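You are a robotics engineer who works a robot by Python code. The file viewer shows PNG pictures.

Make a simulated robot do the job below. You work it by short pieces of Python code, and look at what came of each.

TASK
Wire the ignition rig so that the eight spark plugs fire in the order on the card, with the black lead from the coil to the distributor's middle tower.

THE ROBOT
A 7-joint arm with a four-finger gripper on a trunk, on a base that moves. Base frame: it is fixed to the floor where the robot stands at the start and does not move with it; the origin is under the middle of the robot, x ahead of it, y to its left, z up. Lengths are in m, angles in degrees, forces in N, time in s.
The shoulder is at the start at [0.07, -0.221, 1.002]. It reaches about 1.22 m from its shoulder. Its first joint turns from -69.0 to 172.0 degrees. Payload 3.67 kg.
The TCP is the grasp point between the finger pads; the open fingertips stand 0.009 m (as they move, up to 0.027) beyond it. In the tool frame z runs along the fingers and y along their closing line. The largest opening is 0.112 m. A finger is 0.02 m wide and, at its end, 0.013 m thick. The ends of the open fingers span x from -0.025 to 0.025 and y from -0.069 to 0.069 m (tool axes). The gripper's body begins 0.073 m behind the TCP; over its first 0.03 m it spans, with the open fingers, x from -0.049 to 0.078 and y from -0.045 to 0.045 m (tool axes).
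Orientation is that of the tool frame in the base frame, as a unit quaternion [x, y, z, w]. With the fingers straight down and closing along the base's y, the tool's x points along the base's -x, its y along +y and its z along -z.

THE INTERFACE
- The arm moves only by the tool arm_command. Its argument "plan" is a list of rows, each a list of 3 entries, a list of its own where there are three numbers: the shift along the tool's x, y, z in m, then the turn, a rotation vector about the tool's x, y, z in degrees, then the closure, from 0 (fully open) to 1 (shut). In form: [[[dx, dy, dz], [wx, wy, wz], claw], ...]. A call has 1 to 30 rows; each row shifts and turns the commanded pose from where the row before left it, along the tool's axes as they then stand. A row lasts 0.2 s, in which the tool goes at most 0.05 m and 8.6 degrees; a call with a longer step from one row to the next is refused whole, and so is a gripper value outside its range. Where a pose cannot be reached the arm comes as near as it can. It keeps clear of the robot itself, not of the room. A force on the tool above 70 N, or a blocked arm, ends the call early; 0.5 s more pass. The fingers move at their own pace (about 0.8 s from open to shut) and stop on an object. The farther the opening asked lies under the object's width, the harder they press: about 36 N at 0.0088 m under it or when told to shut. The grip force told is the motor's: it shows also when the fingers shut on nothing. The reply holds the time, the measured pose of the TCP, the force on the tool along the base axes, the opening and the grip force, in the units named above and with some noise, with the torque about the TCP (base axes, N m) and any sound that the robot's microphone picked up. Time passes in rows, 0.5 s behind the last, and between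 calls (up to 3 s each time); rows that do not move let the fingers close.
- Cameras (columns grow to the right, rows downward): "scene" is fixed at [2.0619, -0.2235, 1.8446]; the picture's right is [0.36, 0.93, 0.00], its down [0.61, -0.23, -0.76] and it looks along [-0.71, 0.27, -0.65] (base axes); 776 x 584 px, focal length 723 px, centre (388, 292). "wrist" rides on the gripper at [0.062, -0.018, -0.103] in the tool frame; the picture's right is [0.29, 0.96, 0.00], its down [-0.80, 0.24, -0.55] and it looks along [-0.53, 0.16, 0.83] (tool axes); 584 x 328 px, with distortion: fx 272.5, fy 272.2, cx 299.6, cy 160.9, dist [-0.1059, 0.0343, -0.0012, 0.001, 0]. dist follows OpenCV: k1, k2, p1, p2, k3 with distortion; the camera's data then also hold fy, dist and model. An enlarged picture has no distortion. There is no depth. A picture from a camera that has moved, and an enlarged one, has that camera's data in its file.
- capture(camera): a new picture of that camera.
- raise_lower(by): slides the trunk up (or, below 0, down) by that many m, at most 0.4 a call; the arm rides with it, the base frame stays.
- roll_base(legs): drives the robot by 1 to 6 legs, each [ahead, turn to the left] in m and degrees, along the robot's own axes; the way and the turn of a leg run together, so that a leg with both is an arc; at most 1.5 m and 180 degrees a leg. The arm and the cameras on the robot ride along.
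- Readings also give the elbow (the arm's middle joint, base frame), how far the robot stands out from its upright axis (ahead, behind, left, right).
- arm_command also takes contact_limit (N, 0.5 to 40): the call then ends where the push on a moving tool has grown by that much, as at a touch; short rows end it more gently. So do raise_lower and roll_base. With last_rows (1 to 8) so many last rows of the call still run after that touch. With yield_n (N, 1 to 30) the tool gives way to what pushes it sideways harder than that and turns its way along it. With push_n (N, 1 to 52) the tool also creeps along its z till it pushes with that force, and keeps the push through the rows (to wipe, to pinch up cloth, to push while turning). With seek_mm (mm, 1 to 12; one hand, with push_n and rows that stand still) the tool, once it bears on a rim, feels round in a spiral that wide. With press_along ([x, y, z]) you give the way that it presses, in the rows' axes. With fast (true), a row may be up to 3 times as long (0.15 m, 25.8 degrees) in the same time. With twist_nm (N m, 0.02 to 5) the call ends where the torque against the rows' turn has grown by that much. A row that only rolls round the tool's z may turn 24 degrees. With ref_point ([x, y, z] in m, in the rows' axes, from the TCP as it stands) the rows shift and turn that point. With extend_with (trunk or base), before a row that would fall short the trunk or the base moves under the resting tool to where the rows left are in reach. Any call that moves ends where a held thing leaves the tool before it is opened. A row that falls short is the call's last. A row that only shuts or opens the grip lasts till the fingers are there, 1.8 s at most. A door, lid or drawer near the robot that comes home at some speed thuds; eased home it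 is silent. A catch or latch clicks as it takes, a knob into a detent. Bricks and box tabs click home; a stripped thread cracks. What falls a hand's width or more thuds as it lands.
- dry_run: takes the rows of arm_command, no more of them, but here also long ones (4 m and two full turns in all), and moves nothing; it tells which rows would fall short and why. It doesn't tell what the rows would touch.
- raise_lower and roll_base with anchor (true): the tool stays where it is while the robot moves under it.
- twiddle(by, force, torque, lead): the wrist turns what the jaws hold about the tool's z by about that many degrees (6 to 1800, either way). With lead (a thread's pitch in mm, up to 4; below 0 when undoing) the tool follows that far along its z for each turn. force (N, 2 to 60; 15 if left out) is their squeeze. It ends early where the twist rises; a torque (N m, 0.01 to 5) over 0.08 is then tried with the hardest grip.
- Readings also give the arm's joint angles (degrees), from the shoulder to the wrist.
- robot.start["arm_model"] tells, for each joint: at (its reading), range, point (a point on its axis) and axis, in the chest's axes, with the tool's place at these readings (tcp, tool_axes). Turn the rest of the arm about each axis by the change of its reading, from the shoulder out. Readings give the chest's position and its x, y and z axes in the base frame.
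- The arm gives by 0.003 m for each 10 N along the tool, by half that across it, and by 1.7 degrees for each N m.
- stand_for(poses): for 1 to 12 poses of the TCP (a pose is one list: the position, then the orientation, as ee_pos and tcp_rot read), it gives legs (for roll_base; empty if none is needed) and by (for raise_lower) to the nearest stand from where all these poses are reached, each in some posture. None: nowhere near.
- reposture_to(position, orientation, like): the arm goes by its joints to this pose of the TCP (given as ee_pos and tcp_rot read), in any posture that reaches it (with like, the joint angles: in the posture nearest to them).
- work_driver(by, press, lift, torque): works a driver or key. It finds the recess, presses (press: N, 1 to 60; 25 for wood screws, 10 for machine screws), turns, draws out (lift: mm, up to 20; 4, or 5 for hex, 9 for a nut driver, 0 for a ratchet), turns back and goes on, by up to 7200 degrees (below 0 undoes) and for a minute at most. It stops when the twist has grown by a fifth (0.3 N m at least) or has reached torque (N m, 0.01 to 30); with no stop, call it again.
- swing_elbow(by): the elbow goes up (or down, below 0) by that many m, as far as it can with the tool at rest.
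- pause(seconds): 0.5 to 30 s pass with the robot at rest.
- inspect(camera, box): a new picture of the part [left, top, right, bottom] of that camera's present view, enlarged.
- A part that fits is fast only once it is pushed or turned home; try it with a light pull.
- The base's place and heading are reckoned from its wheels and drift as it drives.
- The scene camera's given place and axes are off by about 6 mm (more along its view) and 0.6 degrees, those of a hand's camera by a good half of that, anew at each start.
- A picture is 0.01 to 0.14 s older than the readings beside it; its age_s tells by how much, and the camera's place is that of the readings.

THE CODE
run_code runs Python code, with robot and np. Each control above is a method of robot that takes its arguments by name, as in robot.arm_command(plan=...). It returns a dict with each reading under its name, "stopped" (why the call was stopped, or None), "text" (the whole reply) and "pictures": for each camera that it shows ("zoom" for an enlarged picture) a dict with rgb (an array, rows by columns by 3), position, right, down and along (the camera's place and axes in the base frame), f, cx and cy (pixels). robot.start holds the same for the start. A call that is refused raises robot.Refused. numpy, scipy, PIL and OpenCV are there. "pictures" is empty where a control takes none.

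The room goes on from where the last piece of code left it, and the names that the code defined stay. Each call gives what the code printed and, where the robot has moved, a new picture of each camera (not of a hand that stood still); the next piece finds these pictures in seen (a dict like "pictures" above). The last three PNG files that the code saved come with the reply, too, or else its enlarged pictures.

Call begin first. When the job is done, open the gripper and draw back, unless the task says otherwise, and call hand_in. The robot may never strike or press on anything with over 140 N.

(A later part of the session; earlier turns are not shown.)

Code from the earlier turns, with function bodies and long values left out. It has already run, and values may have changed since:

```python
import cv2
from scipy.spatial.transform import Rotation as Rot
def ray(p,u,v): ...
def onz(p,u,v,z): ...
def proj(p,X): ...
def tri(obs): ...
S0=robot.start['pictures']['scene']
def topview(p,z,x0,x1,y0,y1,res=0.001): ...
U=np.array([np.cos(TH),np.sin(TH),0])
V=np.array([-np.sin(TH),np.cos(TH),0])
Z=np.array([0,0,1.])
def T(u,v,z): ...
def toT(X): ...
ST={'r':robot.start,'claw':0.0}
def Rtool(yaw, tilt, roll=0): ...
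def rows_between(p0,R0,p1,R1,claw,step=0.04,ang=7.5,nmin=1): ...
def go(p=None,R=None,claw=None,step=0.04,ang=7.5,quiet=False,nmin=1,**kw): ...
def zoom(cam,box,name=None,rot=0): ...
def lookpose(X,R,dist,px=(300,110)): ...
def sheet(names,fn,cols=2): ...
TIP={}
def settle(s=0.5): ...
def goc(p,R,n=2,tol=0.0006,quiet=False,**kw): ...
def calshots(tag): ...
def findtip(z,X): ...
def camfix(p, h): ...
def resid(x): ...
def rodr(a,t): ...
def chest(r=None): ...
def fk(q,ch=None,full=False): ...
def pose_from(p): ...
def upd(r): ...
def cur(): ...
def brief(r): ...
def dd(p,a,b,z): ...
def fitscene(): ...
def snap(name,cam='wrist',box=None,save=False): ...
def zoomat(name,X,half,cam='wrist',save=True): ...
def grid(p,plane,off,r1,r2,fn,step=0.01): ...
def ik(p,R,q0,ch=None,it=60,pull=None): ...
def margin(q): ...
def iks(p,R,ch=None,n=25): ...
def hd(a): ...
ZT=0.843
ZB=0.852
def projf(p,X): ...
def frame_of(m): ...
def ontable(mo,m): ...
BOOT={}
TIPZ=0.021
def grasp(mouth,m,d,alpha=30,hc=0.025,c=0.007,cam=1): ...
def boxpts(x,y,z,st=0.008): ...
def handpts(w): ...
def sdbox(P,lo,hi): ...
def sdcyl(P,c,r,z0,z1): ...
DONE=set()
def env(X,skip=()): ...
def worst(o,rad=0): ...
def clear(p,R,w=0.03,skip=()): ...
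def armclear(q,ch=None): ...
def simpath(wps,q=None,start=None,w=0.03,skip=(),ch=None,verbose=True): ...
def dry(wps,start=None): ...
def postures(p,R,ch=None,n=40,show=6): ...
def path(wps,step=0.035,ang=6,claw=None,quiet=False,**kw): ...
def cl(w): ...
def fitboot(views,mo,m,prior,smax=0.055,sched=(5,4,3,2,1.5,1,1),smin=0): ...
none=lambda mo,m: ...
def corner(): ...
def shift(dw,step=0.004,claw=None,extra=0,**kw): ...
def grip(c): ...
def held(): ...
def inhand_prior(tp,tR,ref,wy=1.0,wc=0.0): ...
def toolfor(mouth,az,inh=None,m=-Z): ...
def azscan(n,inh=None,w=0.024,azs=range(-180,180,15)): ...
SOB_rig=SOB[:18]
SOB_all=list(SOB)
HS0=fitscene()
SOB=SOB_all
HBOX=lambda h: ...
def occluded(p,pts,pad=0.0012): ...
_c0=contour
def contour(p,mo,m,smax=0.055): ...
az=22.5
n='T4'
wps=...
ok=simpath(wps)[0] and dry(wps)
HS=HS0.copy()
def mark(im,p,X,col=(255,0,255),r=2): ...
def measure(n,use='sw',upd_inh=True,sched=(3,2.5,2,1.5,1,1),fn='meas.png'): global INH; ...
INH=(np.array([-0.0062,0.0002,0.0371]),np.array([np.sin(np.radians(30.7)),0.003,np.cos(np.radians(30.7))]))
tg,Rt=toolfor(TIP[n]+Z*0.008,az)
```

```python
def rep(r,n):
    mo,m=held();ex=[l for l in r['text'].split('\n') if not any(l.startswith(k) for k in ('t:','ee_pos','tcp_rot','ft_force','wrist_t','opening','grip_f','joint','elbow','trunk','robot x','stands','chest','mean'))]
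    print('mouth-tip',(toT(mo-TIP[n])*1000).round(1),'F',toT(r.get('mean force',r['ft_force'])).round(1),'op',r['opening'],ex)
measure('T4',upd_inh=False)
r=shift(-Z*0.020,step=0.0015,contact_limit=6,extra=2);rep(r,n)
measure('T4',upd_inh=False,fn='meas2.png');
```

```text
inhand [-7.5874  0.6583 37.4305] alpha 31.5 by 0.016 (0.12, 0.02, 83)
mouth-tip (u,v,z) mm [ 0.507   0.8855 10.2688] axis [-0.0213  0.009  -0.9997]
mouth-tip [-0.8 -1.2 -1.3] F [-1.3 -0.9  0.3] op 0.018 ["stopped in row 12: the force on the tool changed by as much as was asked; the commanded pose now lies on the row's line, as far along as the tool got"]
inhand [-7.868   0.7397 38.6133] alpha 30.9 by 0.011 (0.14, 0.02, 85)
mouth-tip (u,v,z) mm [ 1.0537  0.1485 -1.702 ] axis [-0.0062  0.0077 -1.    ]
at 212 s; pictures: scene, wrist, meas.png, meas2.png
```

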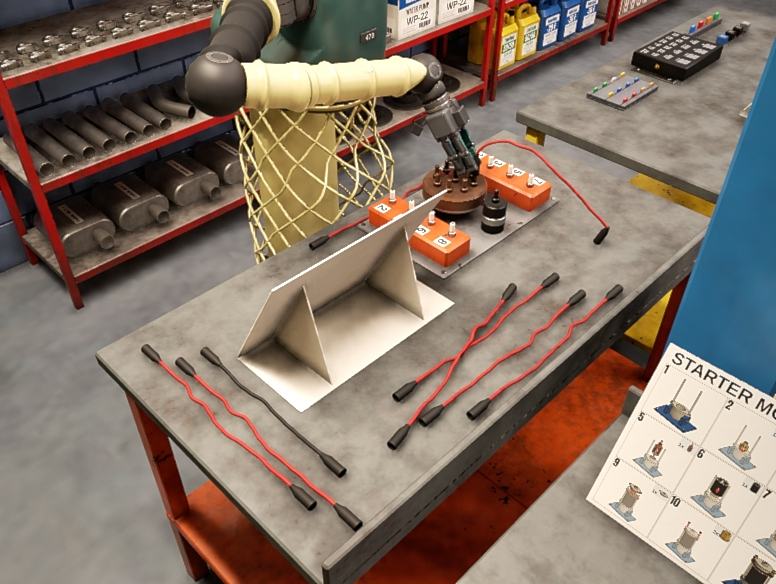

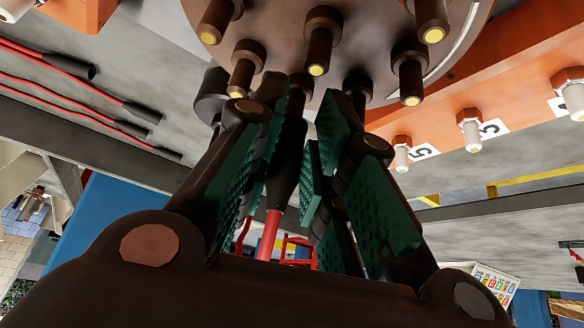

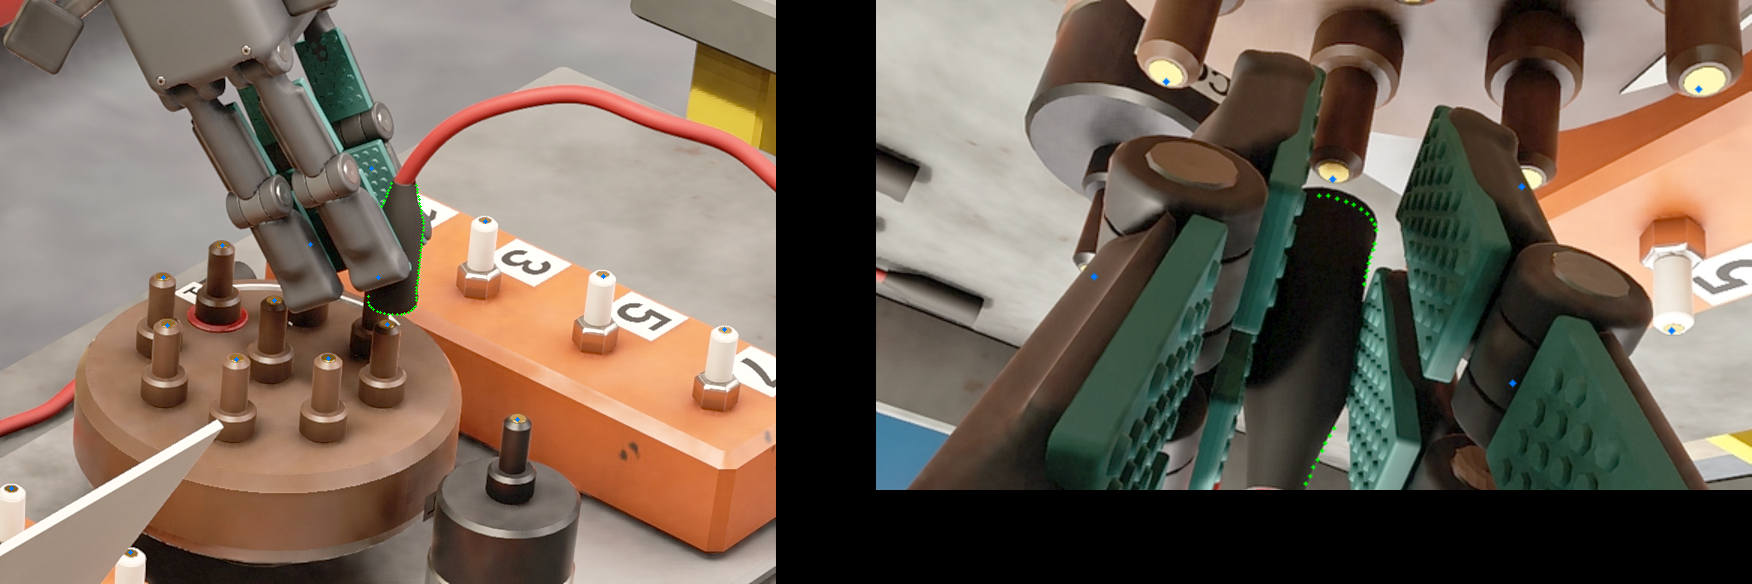

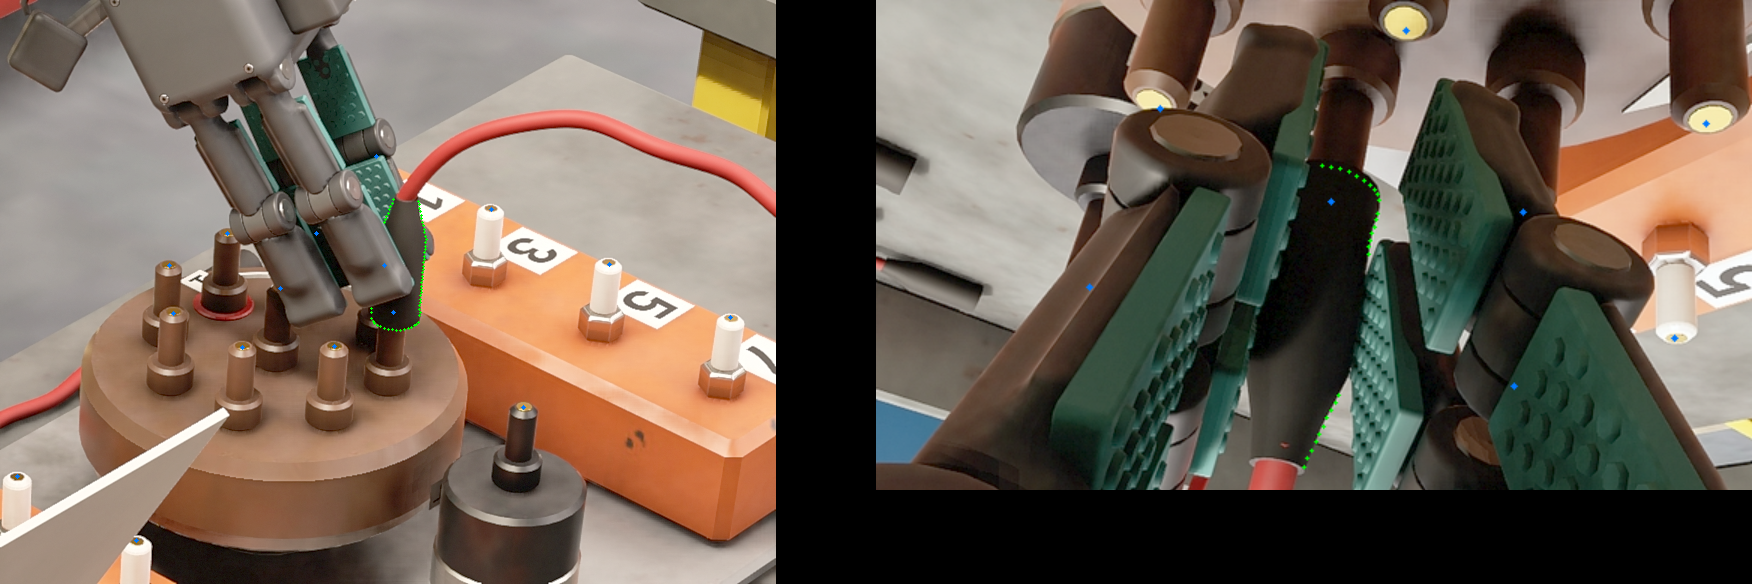

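```python
r=shift(-hd(az)*0.0008,extra=2);rep(r,n)
for i in range(3):
    r=shift(-Z*0.004,step=0.001,contact_limit=12,extra=3);rep(r,n)
    if 'stopped' in r['text']: break
measure('T4',upd_inh=False);
```

```text
mouth-tip [-0.7 -1.2 -1.2] F [-1.  -0.1  0.3] op 0.018 []
mouth-tip [-1.7 -0.3 -5.8] F [-1.6 -3.8  1.4] op 0.018 []
mouth-tip [-1.8 -1.1 -7. ] F [-4.1 -3.   3.8] op 0.018 []
mouth-tip [ -2.7  -0.7 -13.7] F [-4.7 -3.3  3.4] op 0.018 []
inhand [-7.7602  0.8454 39.3459] alpha 31.0 by 0.009 (0.12, 0.02, 80)
mouth-tip (u,v,z) mm [ -0.6413   0.7958 -14.88  ] axis [-0.0082  0.0039 -1.    ]
at 218 s; pictures: scene, wrist, meas.png
```

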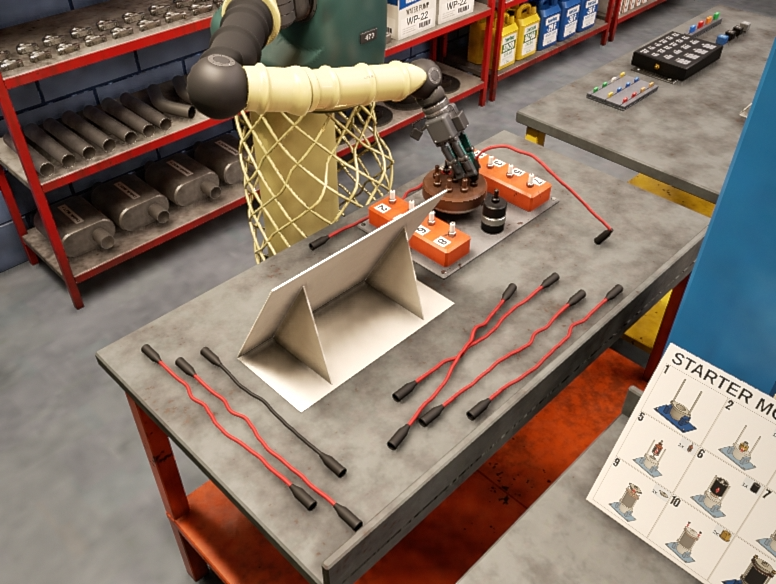

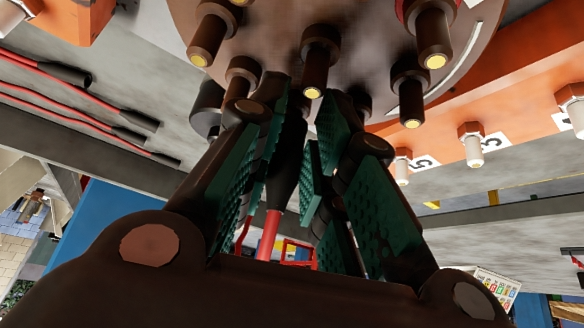

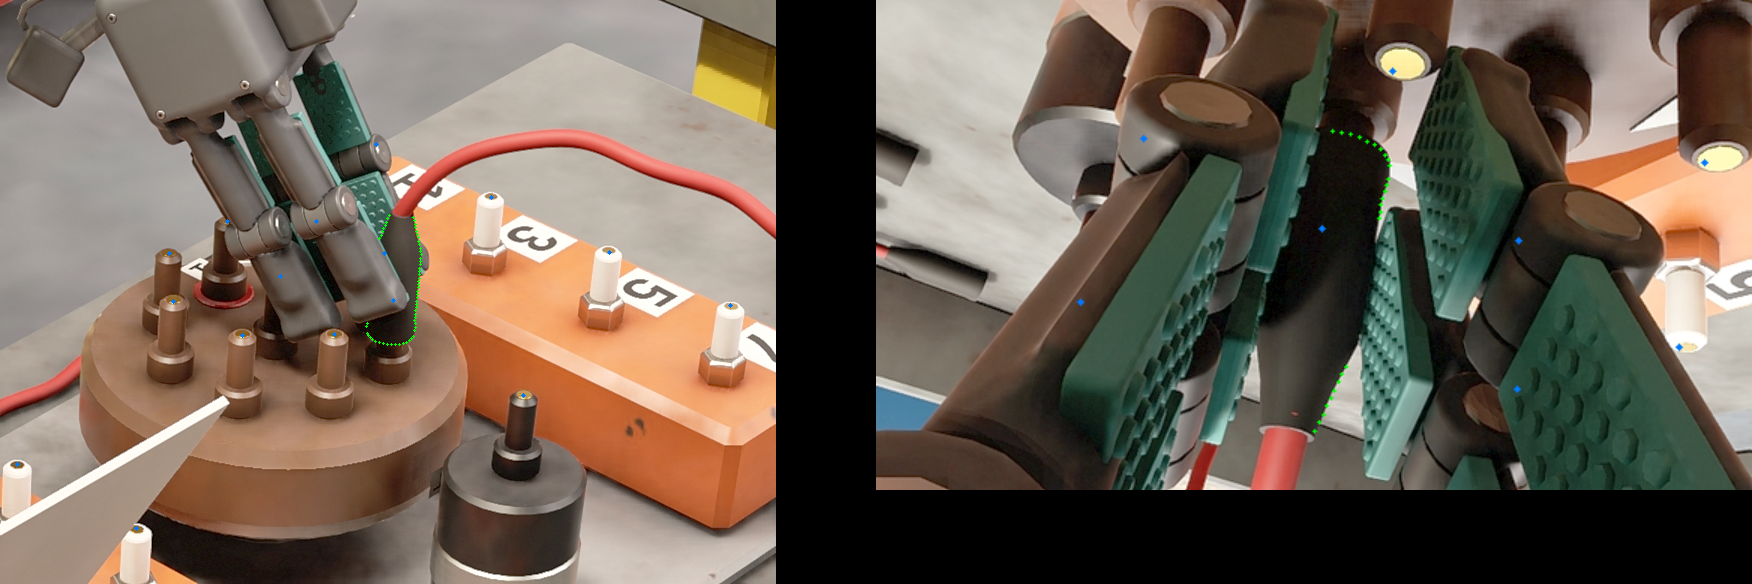

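```python
F=np.array(r['mean force']);r=shift(np.r_[F[:2],0]*0.00015,extra=3);rep(r,n)
for i in range(6):
    r=shift(-Z*0.002,step=0.001,contact_limit=15,extra=3);rep(r,n)
    if 'stopped' in r['text'] or r['ft_force'][2]>18: break
measure('T4',upd_inh=False);
```

```text
mouth-tip [ -2.7  -0.7 -13.8] F [-3.1 -1.2  2.7] op 0.018 []
mouth-tip [ -0.8  -0.7 -14.3] F [-2.3 -1.6  4.6] op 0.018 []
mouth-tip [ -1.6  -0.9 -16.5] F [-2.1 -1.4  7.1] op 0.018 []
mouth-tip [ -1.1  -2.1 -16. ] F [-2.  -1.7  9. ] op 0.018 []
mouth-tip [ -1.   -2.1 -16.5] F [-4.  -3.2 10.8] op 0.018 []
mouth-tip [ -1.2  -0.3 -20.4] F [-2.1 -1.6  9.6] op 0.018 []
mouth-tip [ -1.3  -0.9 -21.3] F [-1.8 -1.4 11.5] op 0.018 ['heard: snap']
inhand [-6.5519  0.6023 39.1294] alpha 31.5 by 0.004 (0.12, 0.01, 86)
mouth-tip (u,v,z) mm [ -0.157    0.0044 -22.9062] axis [-0.0027  0.0012 -1.    ]
at 226 s; pictures: scene, wrist, meas.png
```

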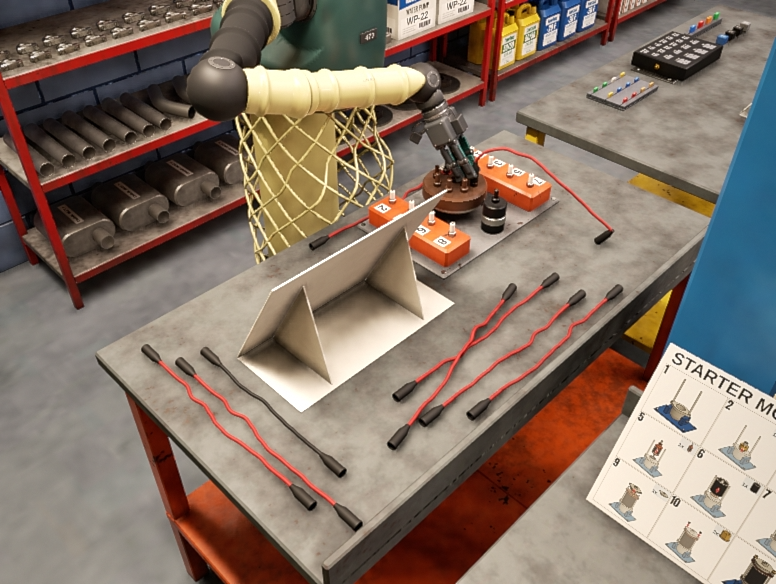

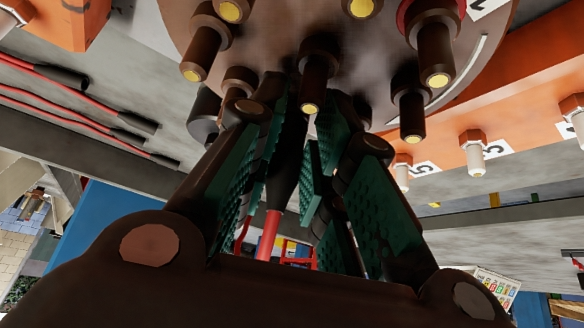

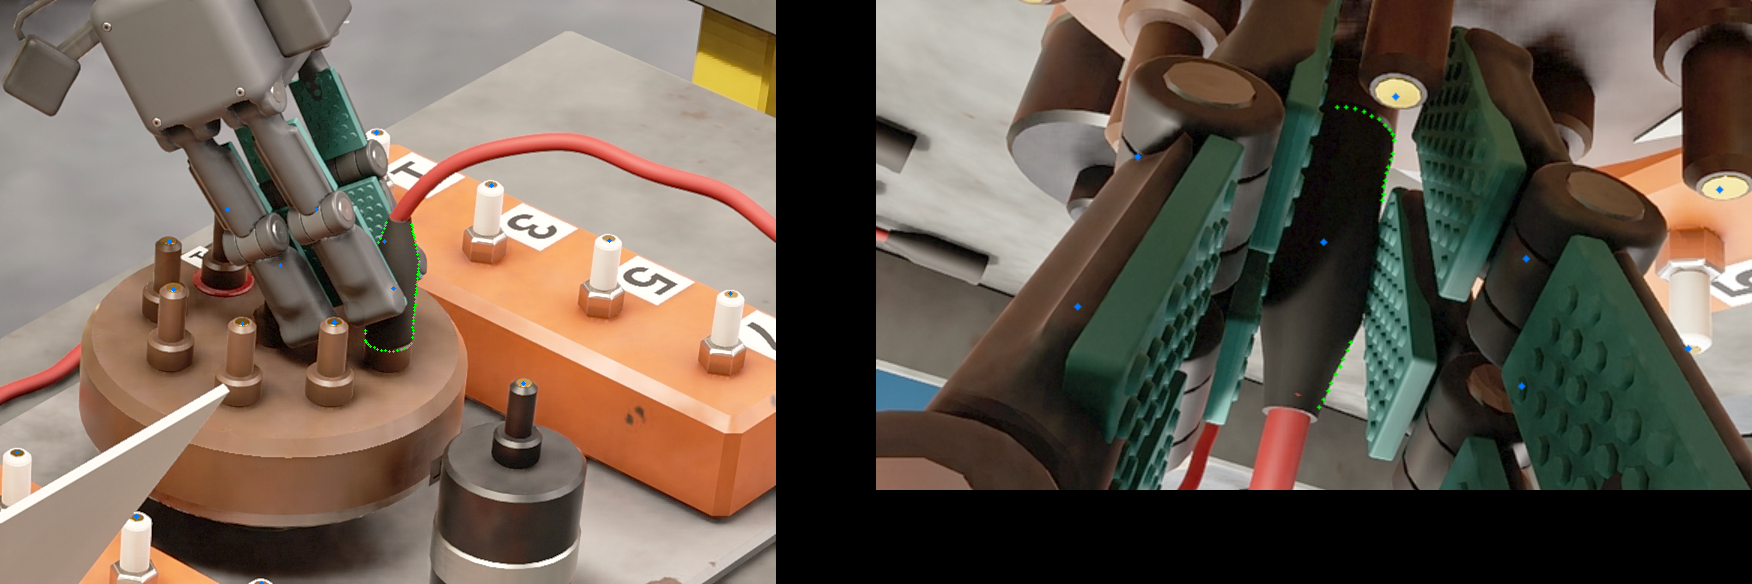

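```python
for i in range(6):
    r=shift(Z*0.0012,step=0.0006,extra=3);rep(r,n)
    if r['mean force'][2]<-3: break
r=shift(-Z*0.001,step=0.0006,extra=3);rep(r,n)
r=grip(cl(0.0245));r=settle();rep(r,n)
R=cur()[1]
r=shift(-R[:,2]*0.03,step=0.004,contact_limit=6);rep(r,n)
r=shift(-R[:,2]*0.08,step=0.02);settle(1)
DONE.add('T4');zoomat('s',TIP['T4']+Z*0.01,65,'scene');snap('s2','scene',[420,90,660,270],save=True);
```

```text
mouth-tip [ -1.4  -0.9 -21.3] F [-1.9 -1.4  9.6] op 0.018 []
mouth-tip [ -2.6  -0.5 -20.7] F [-2.3 -0.9  7.4] op 0.018 []
mouth-tip [ -2.1  -0.6 -22.3] F [-2.4 -0.9  5.1] op 0.018 []
mouth-tip [ -1.2  -0.8 -22.2] F [-2.9 -0.6  2.6] op 0.018 []
mouth-tip [ -0.7  -0.9 -21.9] F [-3.4 -0.6  0.5] op 0.018 []
mouth-tip [ -1.6   0.3 -22. ] F [-4.7 -2.1 -1.8] op 0.018 []
mouth-tip [ -1.6   0.3 -22.1] F [-1.9 -1.9 -1.7] op 0.018 []
mouth-tip [  0.5   0.7 -20.9] F [-0.4 -0.  -0.6] op 0.0247 []
mouth-tip [-15.4  -5.6   4.6] F [-0.3  0.3  0.4] op 0.0247 []
at 240 s; pictures: scene, wrist, s.png, s2.png
```

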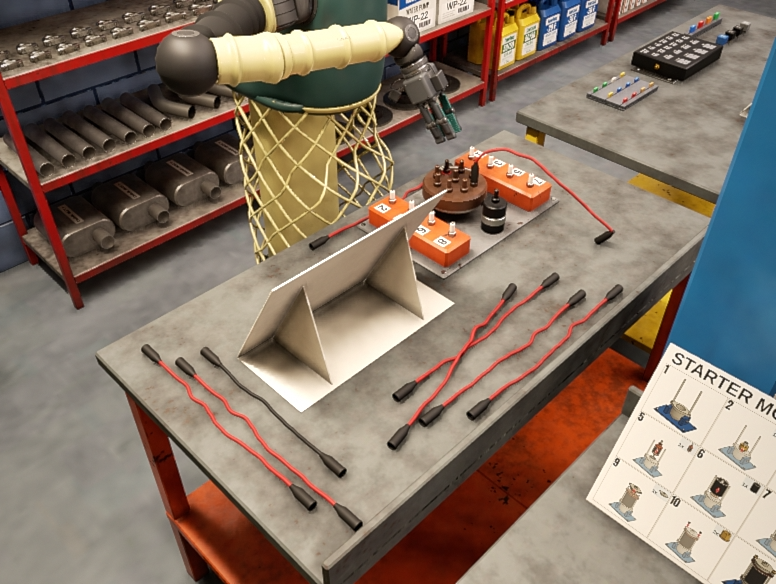

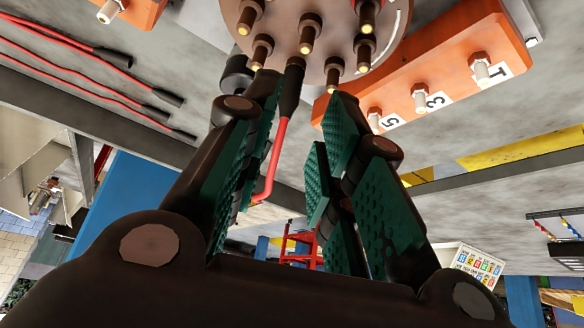

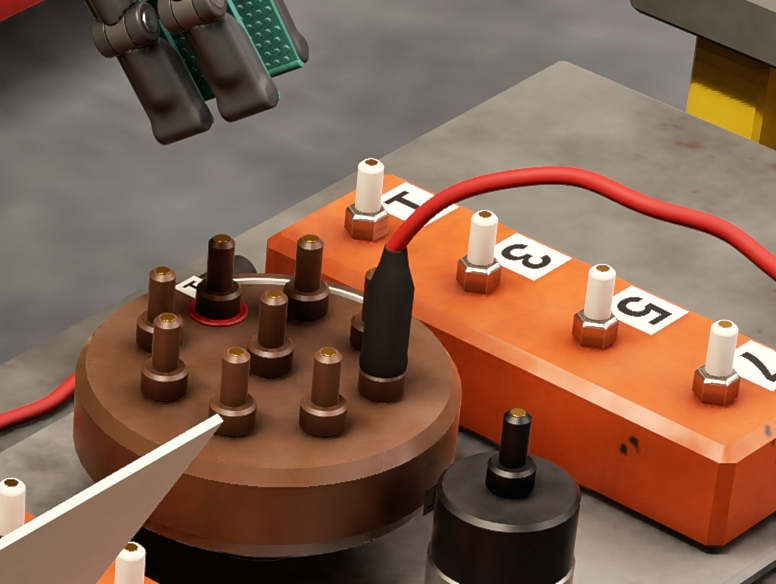

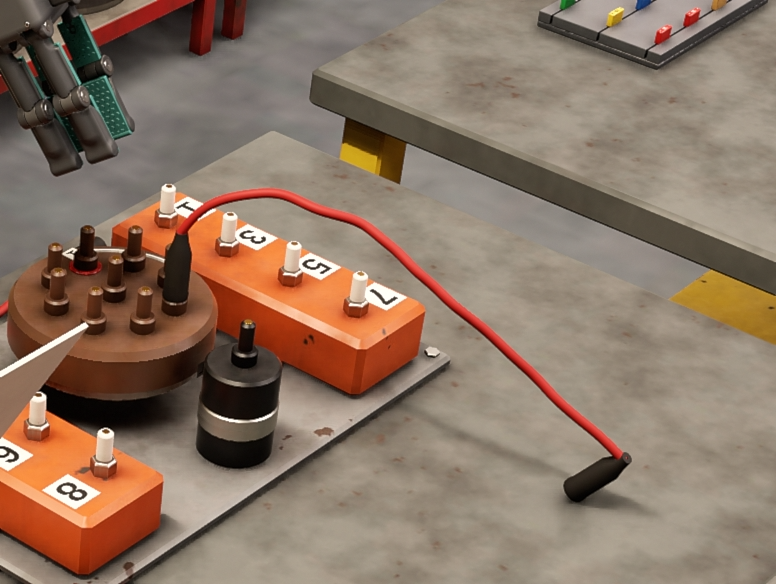

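```python
def env(X,skip=()):
    P=toT(X);o={}
    o['table']=sdbox(P,(0.68,-0.755,0.3),(1.35,0.54,ZT))
    o['rim']=sdbox(P,(1.322,-0.755,0.3),(1.36,0.54,ZT+0.045))
    o['card']=np.maximum(sdbox(P,(0.878,-0.565,ZT),(1.082,-0.139,1.115)),(0.878-P[:,0])*0.862+(P[:,2]-ZT)*0.507)
    o['plate']=sdbox(P,(0.735,-0.112,ZT),(1.017,0.342,ZT+0.008))
    o['bankR']=sdbox(P,(0.752,-0.087,ZT),(1.0,-0.004,0.907));o['bankL']=sdbox(P,(0.752,0.233,ZT),(1.0,0.316,0.907))
    o['cap']=sdcyl(P,toT(TIP['C']),0.074,ZT,0.931);o['coilbody']=sdcyl(P,toT(TIP['coil']),0.028,ZT,0.931)
    for n,X in TIP.items():
        if n in skip: continue
        c=toT(X);d=np.minimum(sdcyl(P,c,0.0055,c[2]-0.03,c[2]),sdcyl(P,c,0.0098,c[2]-0.033,c[2]-0.0225))
        if n in DONE: d=np.minimum(d,sdcyl(P,c,np.interp(P[:,2]-c[2],[0.0135,0.032],[0.0092,0.0043]),c[2]-0.03,c[2]+0.04))
        o[n]=d
    return o
INH0=(np.array([-0.0064,0,0.039]),np.array([0.5,0,0.866]))
def azok(n,done,inh=INH0,w=0.023,st=7.5):
    global DONE
    keep=DONE;DONE=set(done);s=''
    for az in np.arange(-180,180,st):
        p,R=toolfor(TIP[n]-Z*0.023,az,inh);c=min(clear(p,R,w,skip=(n,)))[0]
        if c>0.0005: s+=' %g:%.0f'%(az,c*1000)
    DONE=keep;print(n,s)
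done=['T4']
for n in ['T5','T3','T6','C','T2','T7','T1','T8']:
    azok(n,done);done.append(n)
```

```text
T5  -180:1 -90:2 45:2 105:1 112.5:3 120:5 127.5:6 135:6 142.5:6 150:3 157.5:2 165:1 172.5:2
T3  -135:1 -127.5:2 -120:1 -112.5:2 -105:3 -97.5:6 -90:6 -82.5:6 -75:5 -67.5:3 -60:1 0:1
T6  0:2 60:1 67.5:3 75:5 82.5:6 90:6 97.5:6 105:3 112.5:2 120:1 127.5:2 135:1
C 
T2  -97.5:1 -90:2 -82.5:2 -75:1 -67.5:2 -60:4 -52.5:6 -45:6 -37.5:6 -30:5 -22.5:3 -15:1 45:2
T7  -45:2 15:1 22.5:3 30:4 37.5:5 45:6 52.5:5 60:4 67.5:2 75:1 82.5:2 90:1
T1  -45:2 -37.5:2 -30:1 -22.5:2 -15:4 -7.5:6 0:6 7.5:6 15:5 22.5:3 30:1
T8  0:1 7.5:2 15:1 22.5:1 30:1 37.5:2 45:1
at 240 s; pictures: none, as the robot has not moved
```

```python
def inh_of(alpha,hc=0.025,c=0.007):
    p,R=grasp(np.zeros(3),U,-Z,alpha,hc,c);return R.T@(-p),R.T@U
for al,hc in ((30,0.025),(30,0.028),(24,0.026),(22,0.026),(20,0.026)):
    print(al,hc,end=' ');azok('C',['T4','T5'],inh_of(al,hc),st=3.75)
for al in (22,30):
  for mo,h in ((T(0.8,-0.2,ZB),90),(T(0.8,-0.3,ZB),90),(T(0.78,-0.55,ZB),-90)):
    p,R=grasp(mo,hd(h),-Z,al);print(al,toT(mo),h,clear(p,R,0.036));postures(p,R,show=4)
```

```text
30 0.025 C 
30 0.028 C  -67.5:2 -22.5:2 22.5:1 67.5:2
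24 0.026 C  -67.5:3 -26.25:1 -22.5:3 22.5:2 63.75:1 67.5:3
22 0.026 C  -71.25:1 -67.5:3 -63.75:1 -26.25:1 -22.5:3 -18.75:1 18.75:1 22.5:3 63.75:1 67.5:3
20 0.026 C  -71.25:1 -67.5:3 -63.75:1 -26.25:1 -22.5:3 -18.75:1 18.75:1 22.5:3 63.75:1 67.5:3 71.25:1
22 [ 0.8   -0.2    0.852] 90 ((0.002, 'table'), (0.0206, 'table'))
    [ 96.  85.  50.  98. -16. -65.  62.] m46 elbow [ 0.41 -0.51  1.23] (0.071, 'table')
    [127.  76.   9.  98.  -2. -64.  50.] m43 elbow [ 0.46 -0.5   1.29] (0.071, 'table')
    [128.  59.  -8.  98.  22. -67.  30.] m42 elbow [ 0.56 -0.44  1.38] (0.071, 'table')
    [ 44.  86. 105.  98. -21. -67.  66.] m42 elbow [ 0.39 -0.51  1.2 ] (0.071, 'table')
22 [ 0.8   -0.3    0.852] 90 ((0.002, 'table'), (0.0206, 'table'))
    [121.  82.  20.  86.  -9. -76.  53.] m39 elbow [ 0.42 -0.51  1.26] (0.071, 'table')
    [ 90.  86.  56.  86. -15. -77.  58.] m38 elbow [ 0.4  -0.51  1.23] (0.071, 'table')
    [ 65.  87.  83.  86. -18. -77.  60.] m38 elbow [ 0.39 -0.51  1.21] (0.071, 'table')
    [125.  57. -13.  86.  25. -79.  26.] m36 elbow [ 0.58 -0.43  1.37] (0.071, 'table')
22 [ 0.78  -0.55   0.852] -90 ((0.002, 'table'), (0.0206, 'table'))
    [ 123.   41.  -12.  111. -126.  -74.  -10.] m33 elbow [ 0.67 -0.34  1.43] (0.071, 'table')
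    [ 113.   16.  -28.  111. -117.  -50.    7.] m33 elbow [ 0.79 -0.14  1.41] (0.071, 'table')
    [ 121.   73.   15.  111. -147.  -98.  -35.] m17 elbow [ 0.49 -0.49  1.3 ] (0.071, 'table')
    [119.  75.  19. 111.  32.  99. 143.] m16 elbow [ 0.48 -0.49  1.29] (0.071, 'table')
30 [ 0.8   -0.2    0.852] 90 ((0.002, 'table'), (0.0357, 'table'))
    [126.  41. -21. 101.  40. -68.  15.] m43 elbow [ 0.66 -0.34  1.44] (0.0957, 'card')
    [ 84.  87.  66. 101. -27. -62.  71.] m43 elbow [ 0.39 -0.52  1.23] (0.0956, 'card')
    [ 55.  88.  96. 101. -29. -62.  72.] m43 elbow [ 0.39 -0.52  1.22] (0.0956, 'card')
    [128.  83.  18. 101. -20. -59.  65.] m42 elbow [ 0.42 -0.51  1.26] (0.0956, 'card')
30 [ 0.8   -0.3    0.852] 90 ((0.002, 'table'), (0.0357, 'table'))
    [112.  88.  37.  91. -24. -72.  64.] m43 elbow [ 0.39 -0.52  1.23] (0.0956, 'card')
    [ 89.  88.  62.  91. -25. -72.  65.] m43 elbow [ 0.38 -0.52  1.23] (0.0956, 'card')
    [ 60.  89.  91.  91. -26. -73.  66.] m42 elbow [ 0.38 -0.52  1.22] (0.0956, 'card')
    [124.  46. -23.  91.  34. -76.  17.] m39 elbow [ 0.64 -0.37  1.42] (0.0957, 'card')
30 [ 0.78  -0.55   0.852] -90 ((0.002, 'table'), (0.0357, 'table'))
    [ 114.   13.  -32.  112. -119.  -37.    9.] m32 elbow [ 0.79 -0.12  1.42] (0.0999, 'table')
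    [ 126.   36.  -18.  112. -123.  -60.   -9.] m32 elbow [ 0.68 -0.3   1.46] (0.0999, 'table')
    [132.  74.   7. 112.  39.  91. 143.] m24 elbow [ 0.47 -0.49  1.32] (0.0999, 'table')
    [ 131.   75.    9.  112. -142.  -92.  -38.] m22 elbow [ 0.47 -0.5   1.31] (0.0998, 'table')
at 240 s; pictures: none, as the robot has not moved
```

```python
def choose(p,R,n=40,pref=None):
    L=[q for q in iks(p,R,None,n)]
    def sc(q):
        e=fk(q,None,True)[2][3];s=min(margin(q),25)+60*(e[2]-chest()[0][2])-0.3*max(0,q[1]-55)-0.5*max(0,5-q[1])-(30 if q[5]>0 else 0)+200*min(armclear(q)[0]-0.06,0)
        return s+(pref(q) if pref else 0)
    return max(L,key=sc) if L else None
def repost(p,R,q=None,minc=0.04,w=0.045):
    q=choose(p,R) if q is None else np.array(q,float)
    q0=np.array(ST['r']['joint angles']);W=[]
    for t in np.linspace(0,1,25):
        qq=q0+(q-q0)*t;a,b=fk(qq);W.append(min(min(clear(a,b,w)),armclear(qq)))
    print('repost to',q.round(),'clear',min(W))
    if min(W)[0]<minc: print('NOT MOVED');return None
    r=upd(robot.reposture_to(position=[float(x) for x in p],orientation=[float(x) for x in Rot.from_matrix(R).as_quat()],like=[float(x) for x in q]));brief(r);print('   elbow',toT(r['elbow']));return r
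def lookboot(mo,m,half=75,fn='fit.png',prior=ontable,sched=(9,7,5,4,3,2,1.5,1,1)):
    settle(1);w=zoomat('w',mo-m*0.027,half,save=False)
    a,b,q,ims=fitboot([w],mo,m,prior,sched=sched);sheet(ims,fn,1)
    print('boot',toT(a),'heading %.1f'%np.degrees(np.arctan2(b@V,b@U)),'mz %.2f'%b[2],q,'moved mm',toT(a-mo)*1000)
    return a,b
mo,m=BOOT['F2'];pg,Rg=grasp(mo,m,-Z,90,hc=0.043)
path([(cur()[0]+Z*0.08,cur()[1])],claw=cl(0.045))
r=repost(T(1.05,-0.02,1.17),Rg)
wps=[(pg+Z*0.2,Rg),(pg+Z*0.07+m*0.01,Rg)]
if r and simpath(wps+[(pg,Rg)])[0] and dry(wps+[(pg,Rg)]):
    path(wps);mo,m=lookboot(mo,m)
```

```text
t 241.0 T [0.8184 0.1017 1.1443] F [0.7, 0.5, 0.4] op 0.0454 gf 0.1 q [112.2, 58.3, 79.6, 140.4, -103.8, -72.4, 65.5] stop None []
   err mm [-0.793  -1.5591  2.2154] deg 0.09 elbow [ 0.6151 -0.4159  1.3531]
repost to [145.  11.   6.  92. -16. -54.  86.] clear (0.0138, 'T4')
NOT MOVED
at 241 s; pictures: scene, wrist
```

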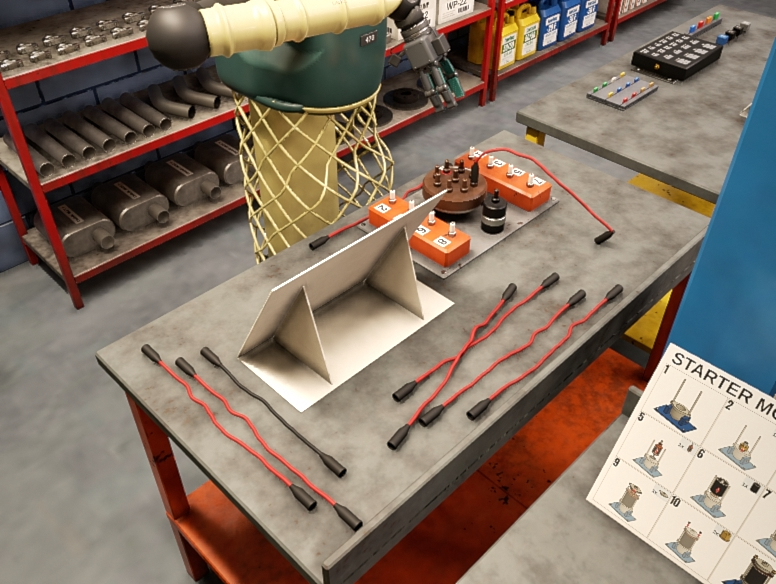

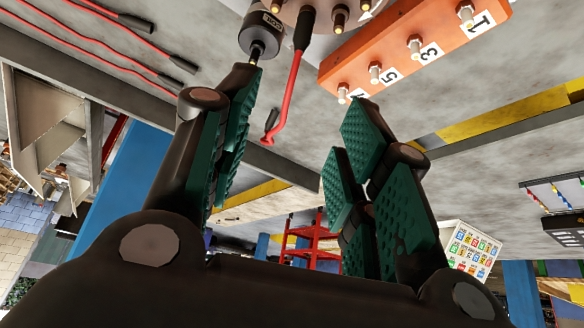

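```python
path([(T(0.9,0.05,1.22),Rtool(0,10))])
r=upd(robot.swing_elbow(by=0.25));brief(r);print(toT(r['elbow']),r['chest position'])
wps=[(T(1.05,-0.02,1.17),Rg),(pg+Z*0.2,Rg),(pg+Z*0.07+m*0.01,Rg)]
if simpath(wps+[(pg,Rg)])[0] and dry(wps+[(pg,Rg)]):
    path(wps);mo,m=lookboot(mo,m)
```

```text
t 242.6 T [0.9009 0.0494 1.2196] F [0.5, 0.0, 0.2] op 0.0454 gf 0.1 q [117.2, 52.6, 79.7, 118.6, -79.4, -87.9, 66.5] stop None []
   err mm [ 1.1138 -0.1982 -0.3504] deg 0.61 elbow [ 0.6375 -0.379   1.4053]
t 245.3 T [0.9011 0.0479 1.2199] F [0.0, -0.1, 0.1] op 0.0454 gf 0.0 q [155.0, 32.1, 29.6, 118.5, -54.7, -54.1, 51.6] stop None []
[ 0.5458 -0.2534  1.6452] [0.1298, 0.2981, 1.2527]
 -> [ 1.05 -0.02  1.17] ok [142.  21.  18.  92. -32. -58.  98.] [(0.0941, 'card'), (0.1533, 'card'), (0.256, 'card')]
 -> [ 1.1434 -0.0396  1.066 ] ok [127.  19.  19.  77. -33. -57.  93.] [(0.0721, 'card'), (0.0725, 'card'), (0.1634, 'card')]
 -> [ 1.1409 -0.0299  0.936 ] ok [118.  18.  18.  77. -34. -48.  95.] [(0.072, 'table'), (0.0697, 'card'), (0.0774, 'card')]
 -> [ 1.1434 -0.0396  0.866 ] ok [112.  18.  18.  74. -35. -45.  94.] [(0.002, 'table'), (0.0677, 'card'), (0.0393, 'card')]
every row is in reach
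t 250.1 T [ 1.1353 -0.0324  0.9337] F [0.5, 0.1, -0.3] op 0.0454 gf 0.1 q [118.6, 17.8, 17.3, 77.8, -33.1, -47.4, 94.2] stop None []
   err mm [-4.0654 -4.596  -2.3317] deg 0.38 elbow [ 0.7767 -0.1337  1.4601]
boot [ 1.14   -0.0232  0.8521] heading 104.2 mz -0.00 (0.11, -0.11, 86) moved mm [ 1.1934 -0.9879  0.0689]
at 251 s; pictures: scene, wrist, fit.png
```

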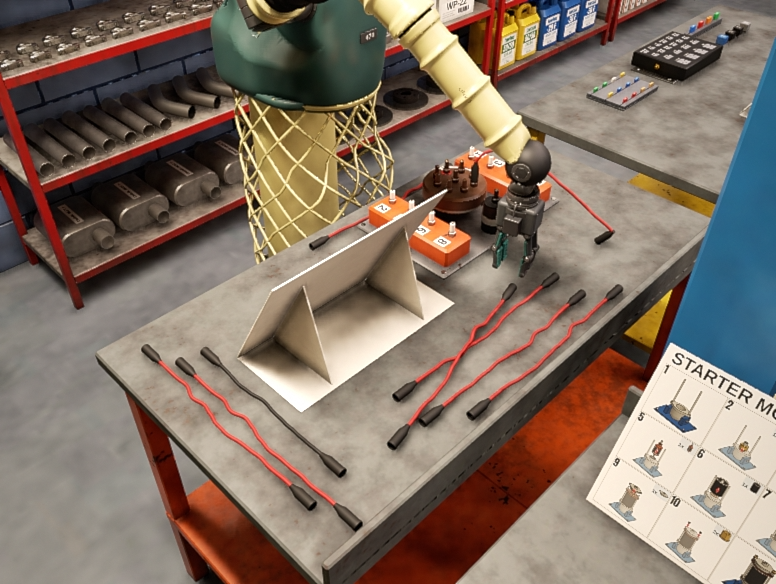

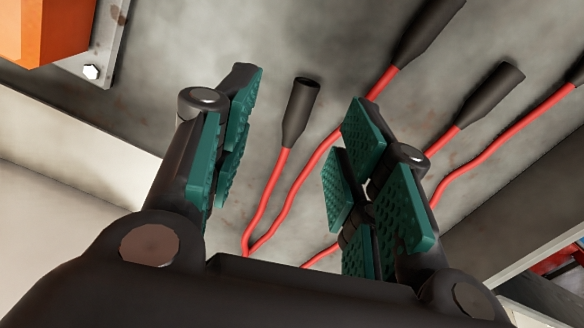

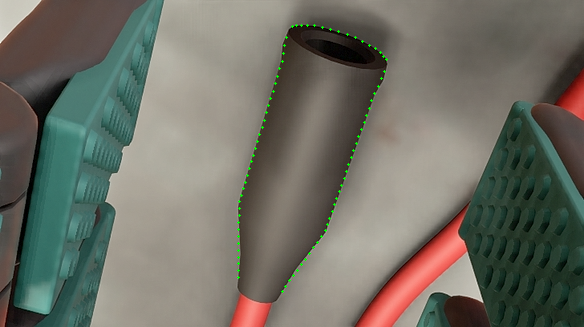

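```python
def fine(p,R,tol=0.0015,n=3):
    for i in range(n):
        p1,R1=cur()
        if np.linalg.norm(p1-p)<tol and np.degrees(Rot.from_matrix(R.T@R1).magnitude())<0.8: break
        go(p,R,quiet=True,step=0.008,ang=4);settle(0.8)
    return (cur()[0]-p)*1000
def lowest():
    p,R=cur();return min((p+R@np.array([x,0,TIPZ]))[2] for x in (-0.025,0.025))
def pick(mo,m,alpha,hc,w=0.032,cam=1):
    global INH
    pg,Rg=grasp(mo,m,-Z,alpha,hc,cam=cam)
    go(pg+Z*0.02,Rg,claw=cl(w),step=0.012,quiet=True);settle(0.8);print('pre err',fine(pg+Z*0.02,Rg))
    r=shift(-Z*0.012,step=0.003,contact_limit=3)
    if 'stopped' not in r['text']: r=shift(-Z*0.016,step=0.001,contact_limit=3)
    r=settle(0.5);print('touch z %.4f'%lowest(),r['mean force'],'off',toT(cur()[0]-pg)*1000)
    if lowest()>ZT+0.0045: print('TOO HIGH, not gripping');return False
    shift(Z*(0.0008+0.00025*max(0,r['mean force'][2])),extra=1)
    r=grip(1.0);r=settle(0.5);print('grip',r['opening'],r['grip_force'],r['mean force'])
    p,R=cur();a=R.T@(mo-p);b=R.T@m;a[1]=0;b[1]=0;INH=(a,b/np.linalg.norm(b));print('INH',INH)
    return 0.016<r['opening']<0.0205
if pick(mo,m,90,0.043,0.030):
    p,R=cur()
    wps=[(p+Z*0.1,R),(T(1.16,-0.02,1.1),R),(T(1.16,0.03,1.33),Rtool(-90,0))]
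    if simpath(wps)[0] and dry(wps): path(wps,step=0.02);settle(1)
```

```text
pre err [-0.2594  0.2316 -0.0173]
touch z 0.8476 [-0.23, 0.31, 1.0] off [1.2266 0.1332 2.4793]
TOO HIGH, not gripping
at 259 s; pictures: scene, wrist
```

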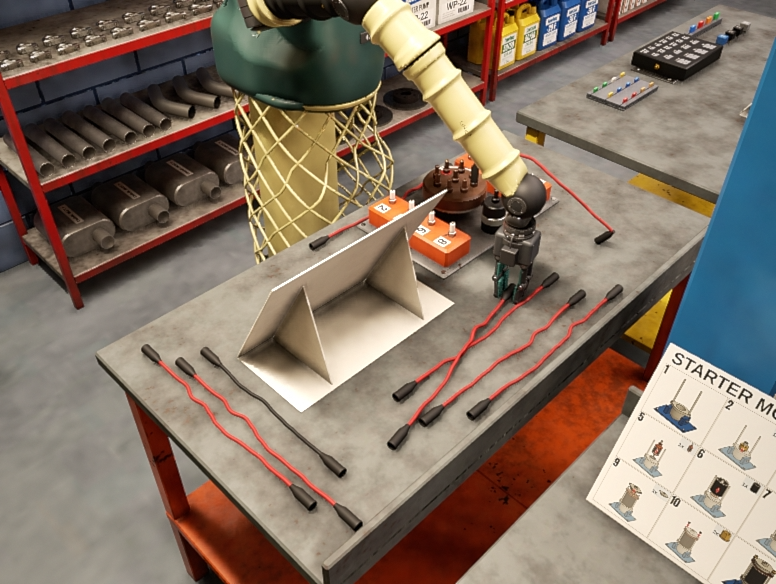

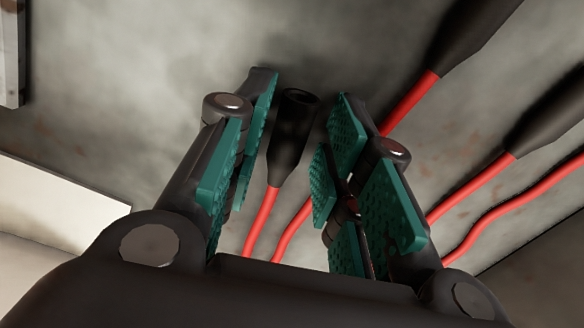

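```python
zoomat('s',mo-m*0.02,65,'scene');print(ST['r']['text'])
r=shift(-Z*0.003,step=0.0005,contact_limit=5);r=settle();print(lowest(),r['mean force'],r['wrist_torque'],r['ee_pos'])
zoomat('s2',mo-m*0.02,40,'scene');
```

```text
t: 258.6
ee_pos: [1.0614, 0.4331, 0.8688]
tcp_rot: [0.435, 0.9, 0.003, 0.002]
ft_force: [-0.4, 0.3, 1.5]
mean force: [-0.23, 0.31, 1.0]
wrist_torque: [0.02, -0.03, 0.01]
opening: 0.0307
grip_force: 0.0
joint angles: [112.6, 17.7, 17.3, 74.0, -33.6, -44.1, 93.6]
elbow: [0.7777, 0.2096, 1.411]
trunk travel left (down, up): [-0.7, 0.14]
robot x, y, heading: [0.1251, 0.2981, 26.0]
stands out: [0.959, 0.28, 0.3, 0.452]
chest position: [0.1293, 0.2988, 1.2531]
chest axes: [[0.8968, 0.4424, -0.0002], [-0.4424, 0.8968, 0.0004], [0.0003, -0.0002, 1.0]]
0.8474730804579474 [-0.83, 0.09, 0.73] [-0.02, 0.02, -0.01] [1.06, 0.4347, 0.8684]
at 261 s; pictures: scene, wrist, s.png, s2.png
```

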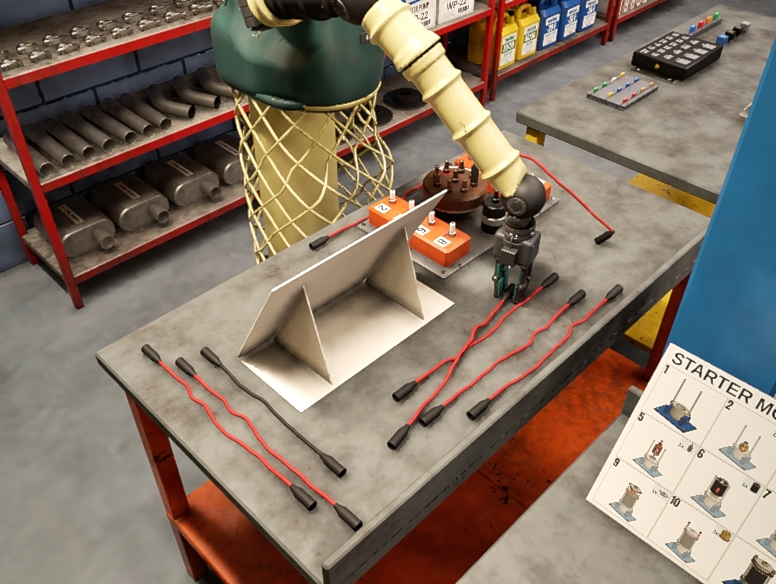

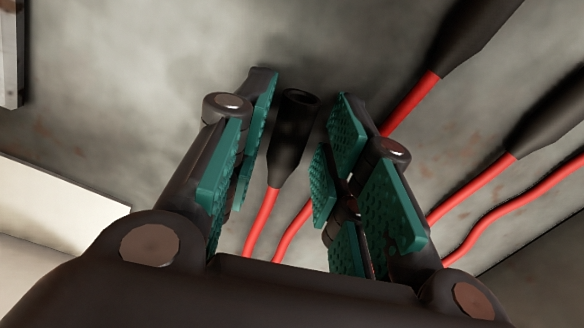

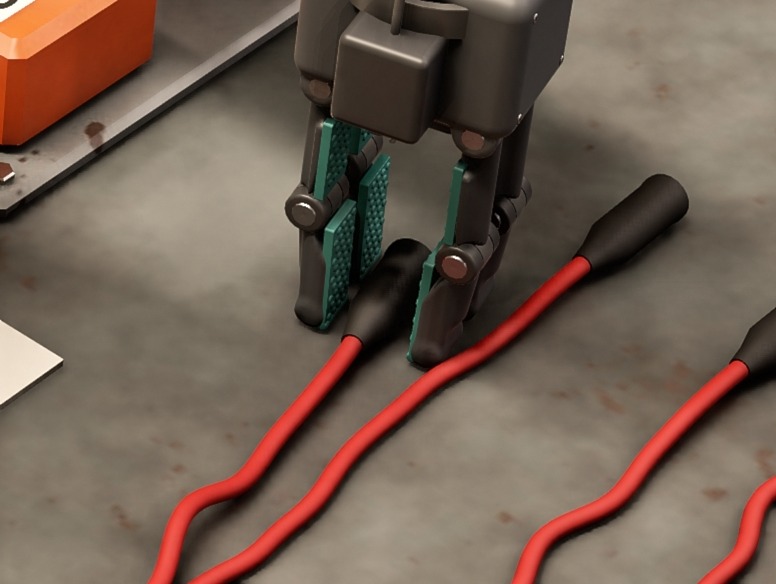

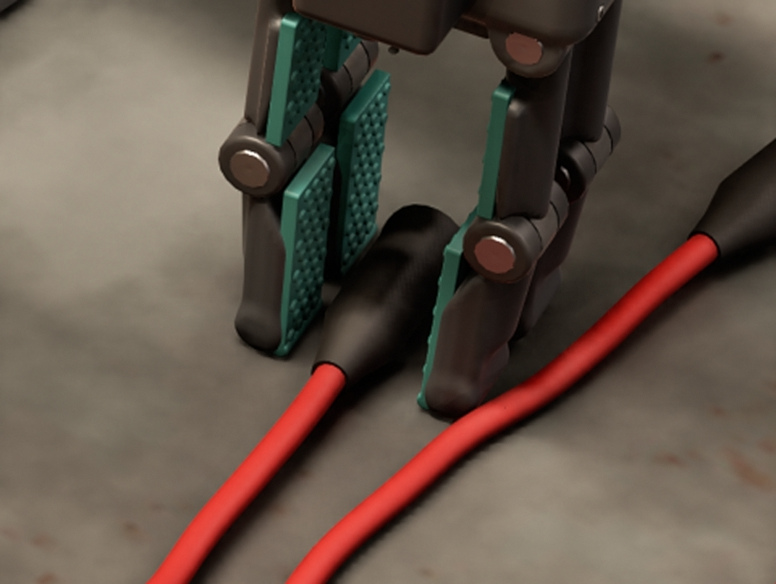

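```python
def close_on(mo,m):
    global INH
    r=ST['r'];shift(Z*(0.0008+0.00025*max(0,r['mean force'][2])),extra=1)
    r=grip(1.0);r=settle(0.5);print('grip',r['opening'],r['grip_force'],r['mean force'])
    p,R=cur();a=R.T@(mo-p);b=R.T@m;a[1]=0;b[1]=0;INH=(a,b/np.linalg.norm(b));print('INH',INH)
    return 0.016<r['opening']<0.0205
def pick(mo,m,alpha,hc,w=0.032,cam=1):
    pg,Rg=grasp(mo,m,-Z,alpha,hc,cam=cam)
    go(pg+Z*0.02,Rg,claw=cl(w),step=0.012,quiet=True);settle(0.8);print('pre err',fine(pg+Z*0.02,Rg))
    r=shift(-Z*0.012,step=0.003,contact_limit=3)
    if 'stopped' not in r['text']: r=shift(-Z*0.016,step=0.001,contact_limit=3)
    r=settle(0.5);print('touch z %.4f'%lowest(),r['mean force'],'off',toT(cur()[0]-pg)*1000)
    if lowest()>ZT+(0.0065 if alpha>60 else 0.004): print('TOO HIGH, not gripping');return False
    return close_on(mo,m)
if close_on(mo,m):
    p,R=cur()
    wps=[(p+Z*0.1,R),(T(1.16,-0.02,1.1),R),(T(1.15,0.03,1.3),Rtool(-90,0))]
    if simpath(wps)[0] and dry(wps): path(wps,step=0.02);settle(1)
```

```text
grip 0.0186 35.7 [-0.22, -0.15, 0.38]
INH (array([0.0184, 0.    , 0.016 ]), array([1.    , 0.    , 0.0067]))
 -> [ 1.1455 -0.0408  0.968 ] ok [120.  19.  18.  77. -33. -50.  93.] [(0.037, 'table'), (0.0661, 'card'), (0.0508, 'card')]
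 -> [ 1.16 -0.02  1.1 ] ok [128.  18.  20.  74. -30. -60.  93.] [(0.0798, 'card'), (0.073, 'card'), (0.1161, 'card')]
 -> [1.15 0.03 1.3 ] ok [138.  12.  20.  67. -23. -76. 106.] [(0.1107, 'card'), (0.1363, 'card'), (0.2363, 'card')]
every row is in reach
t 267.4 T [1.1518 0.0324 1.3009] F [0.4, 0.0, -0.3] op 0.0186 gf 35.8 q [137.5, 11.6, 19.9, 66.2, -22.2, -76.2, 105.0] stop None []
   err mm [0.671  2.9638 0.9329] deg 0.49 elbow [ 0.6924 -0.0783  1.6054]
at 269 s; pictures: scene, wrist
```

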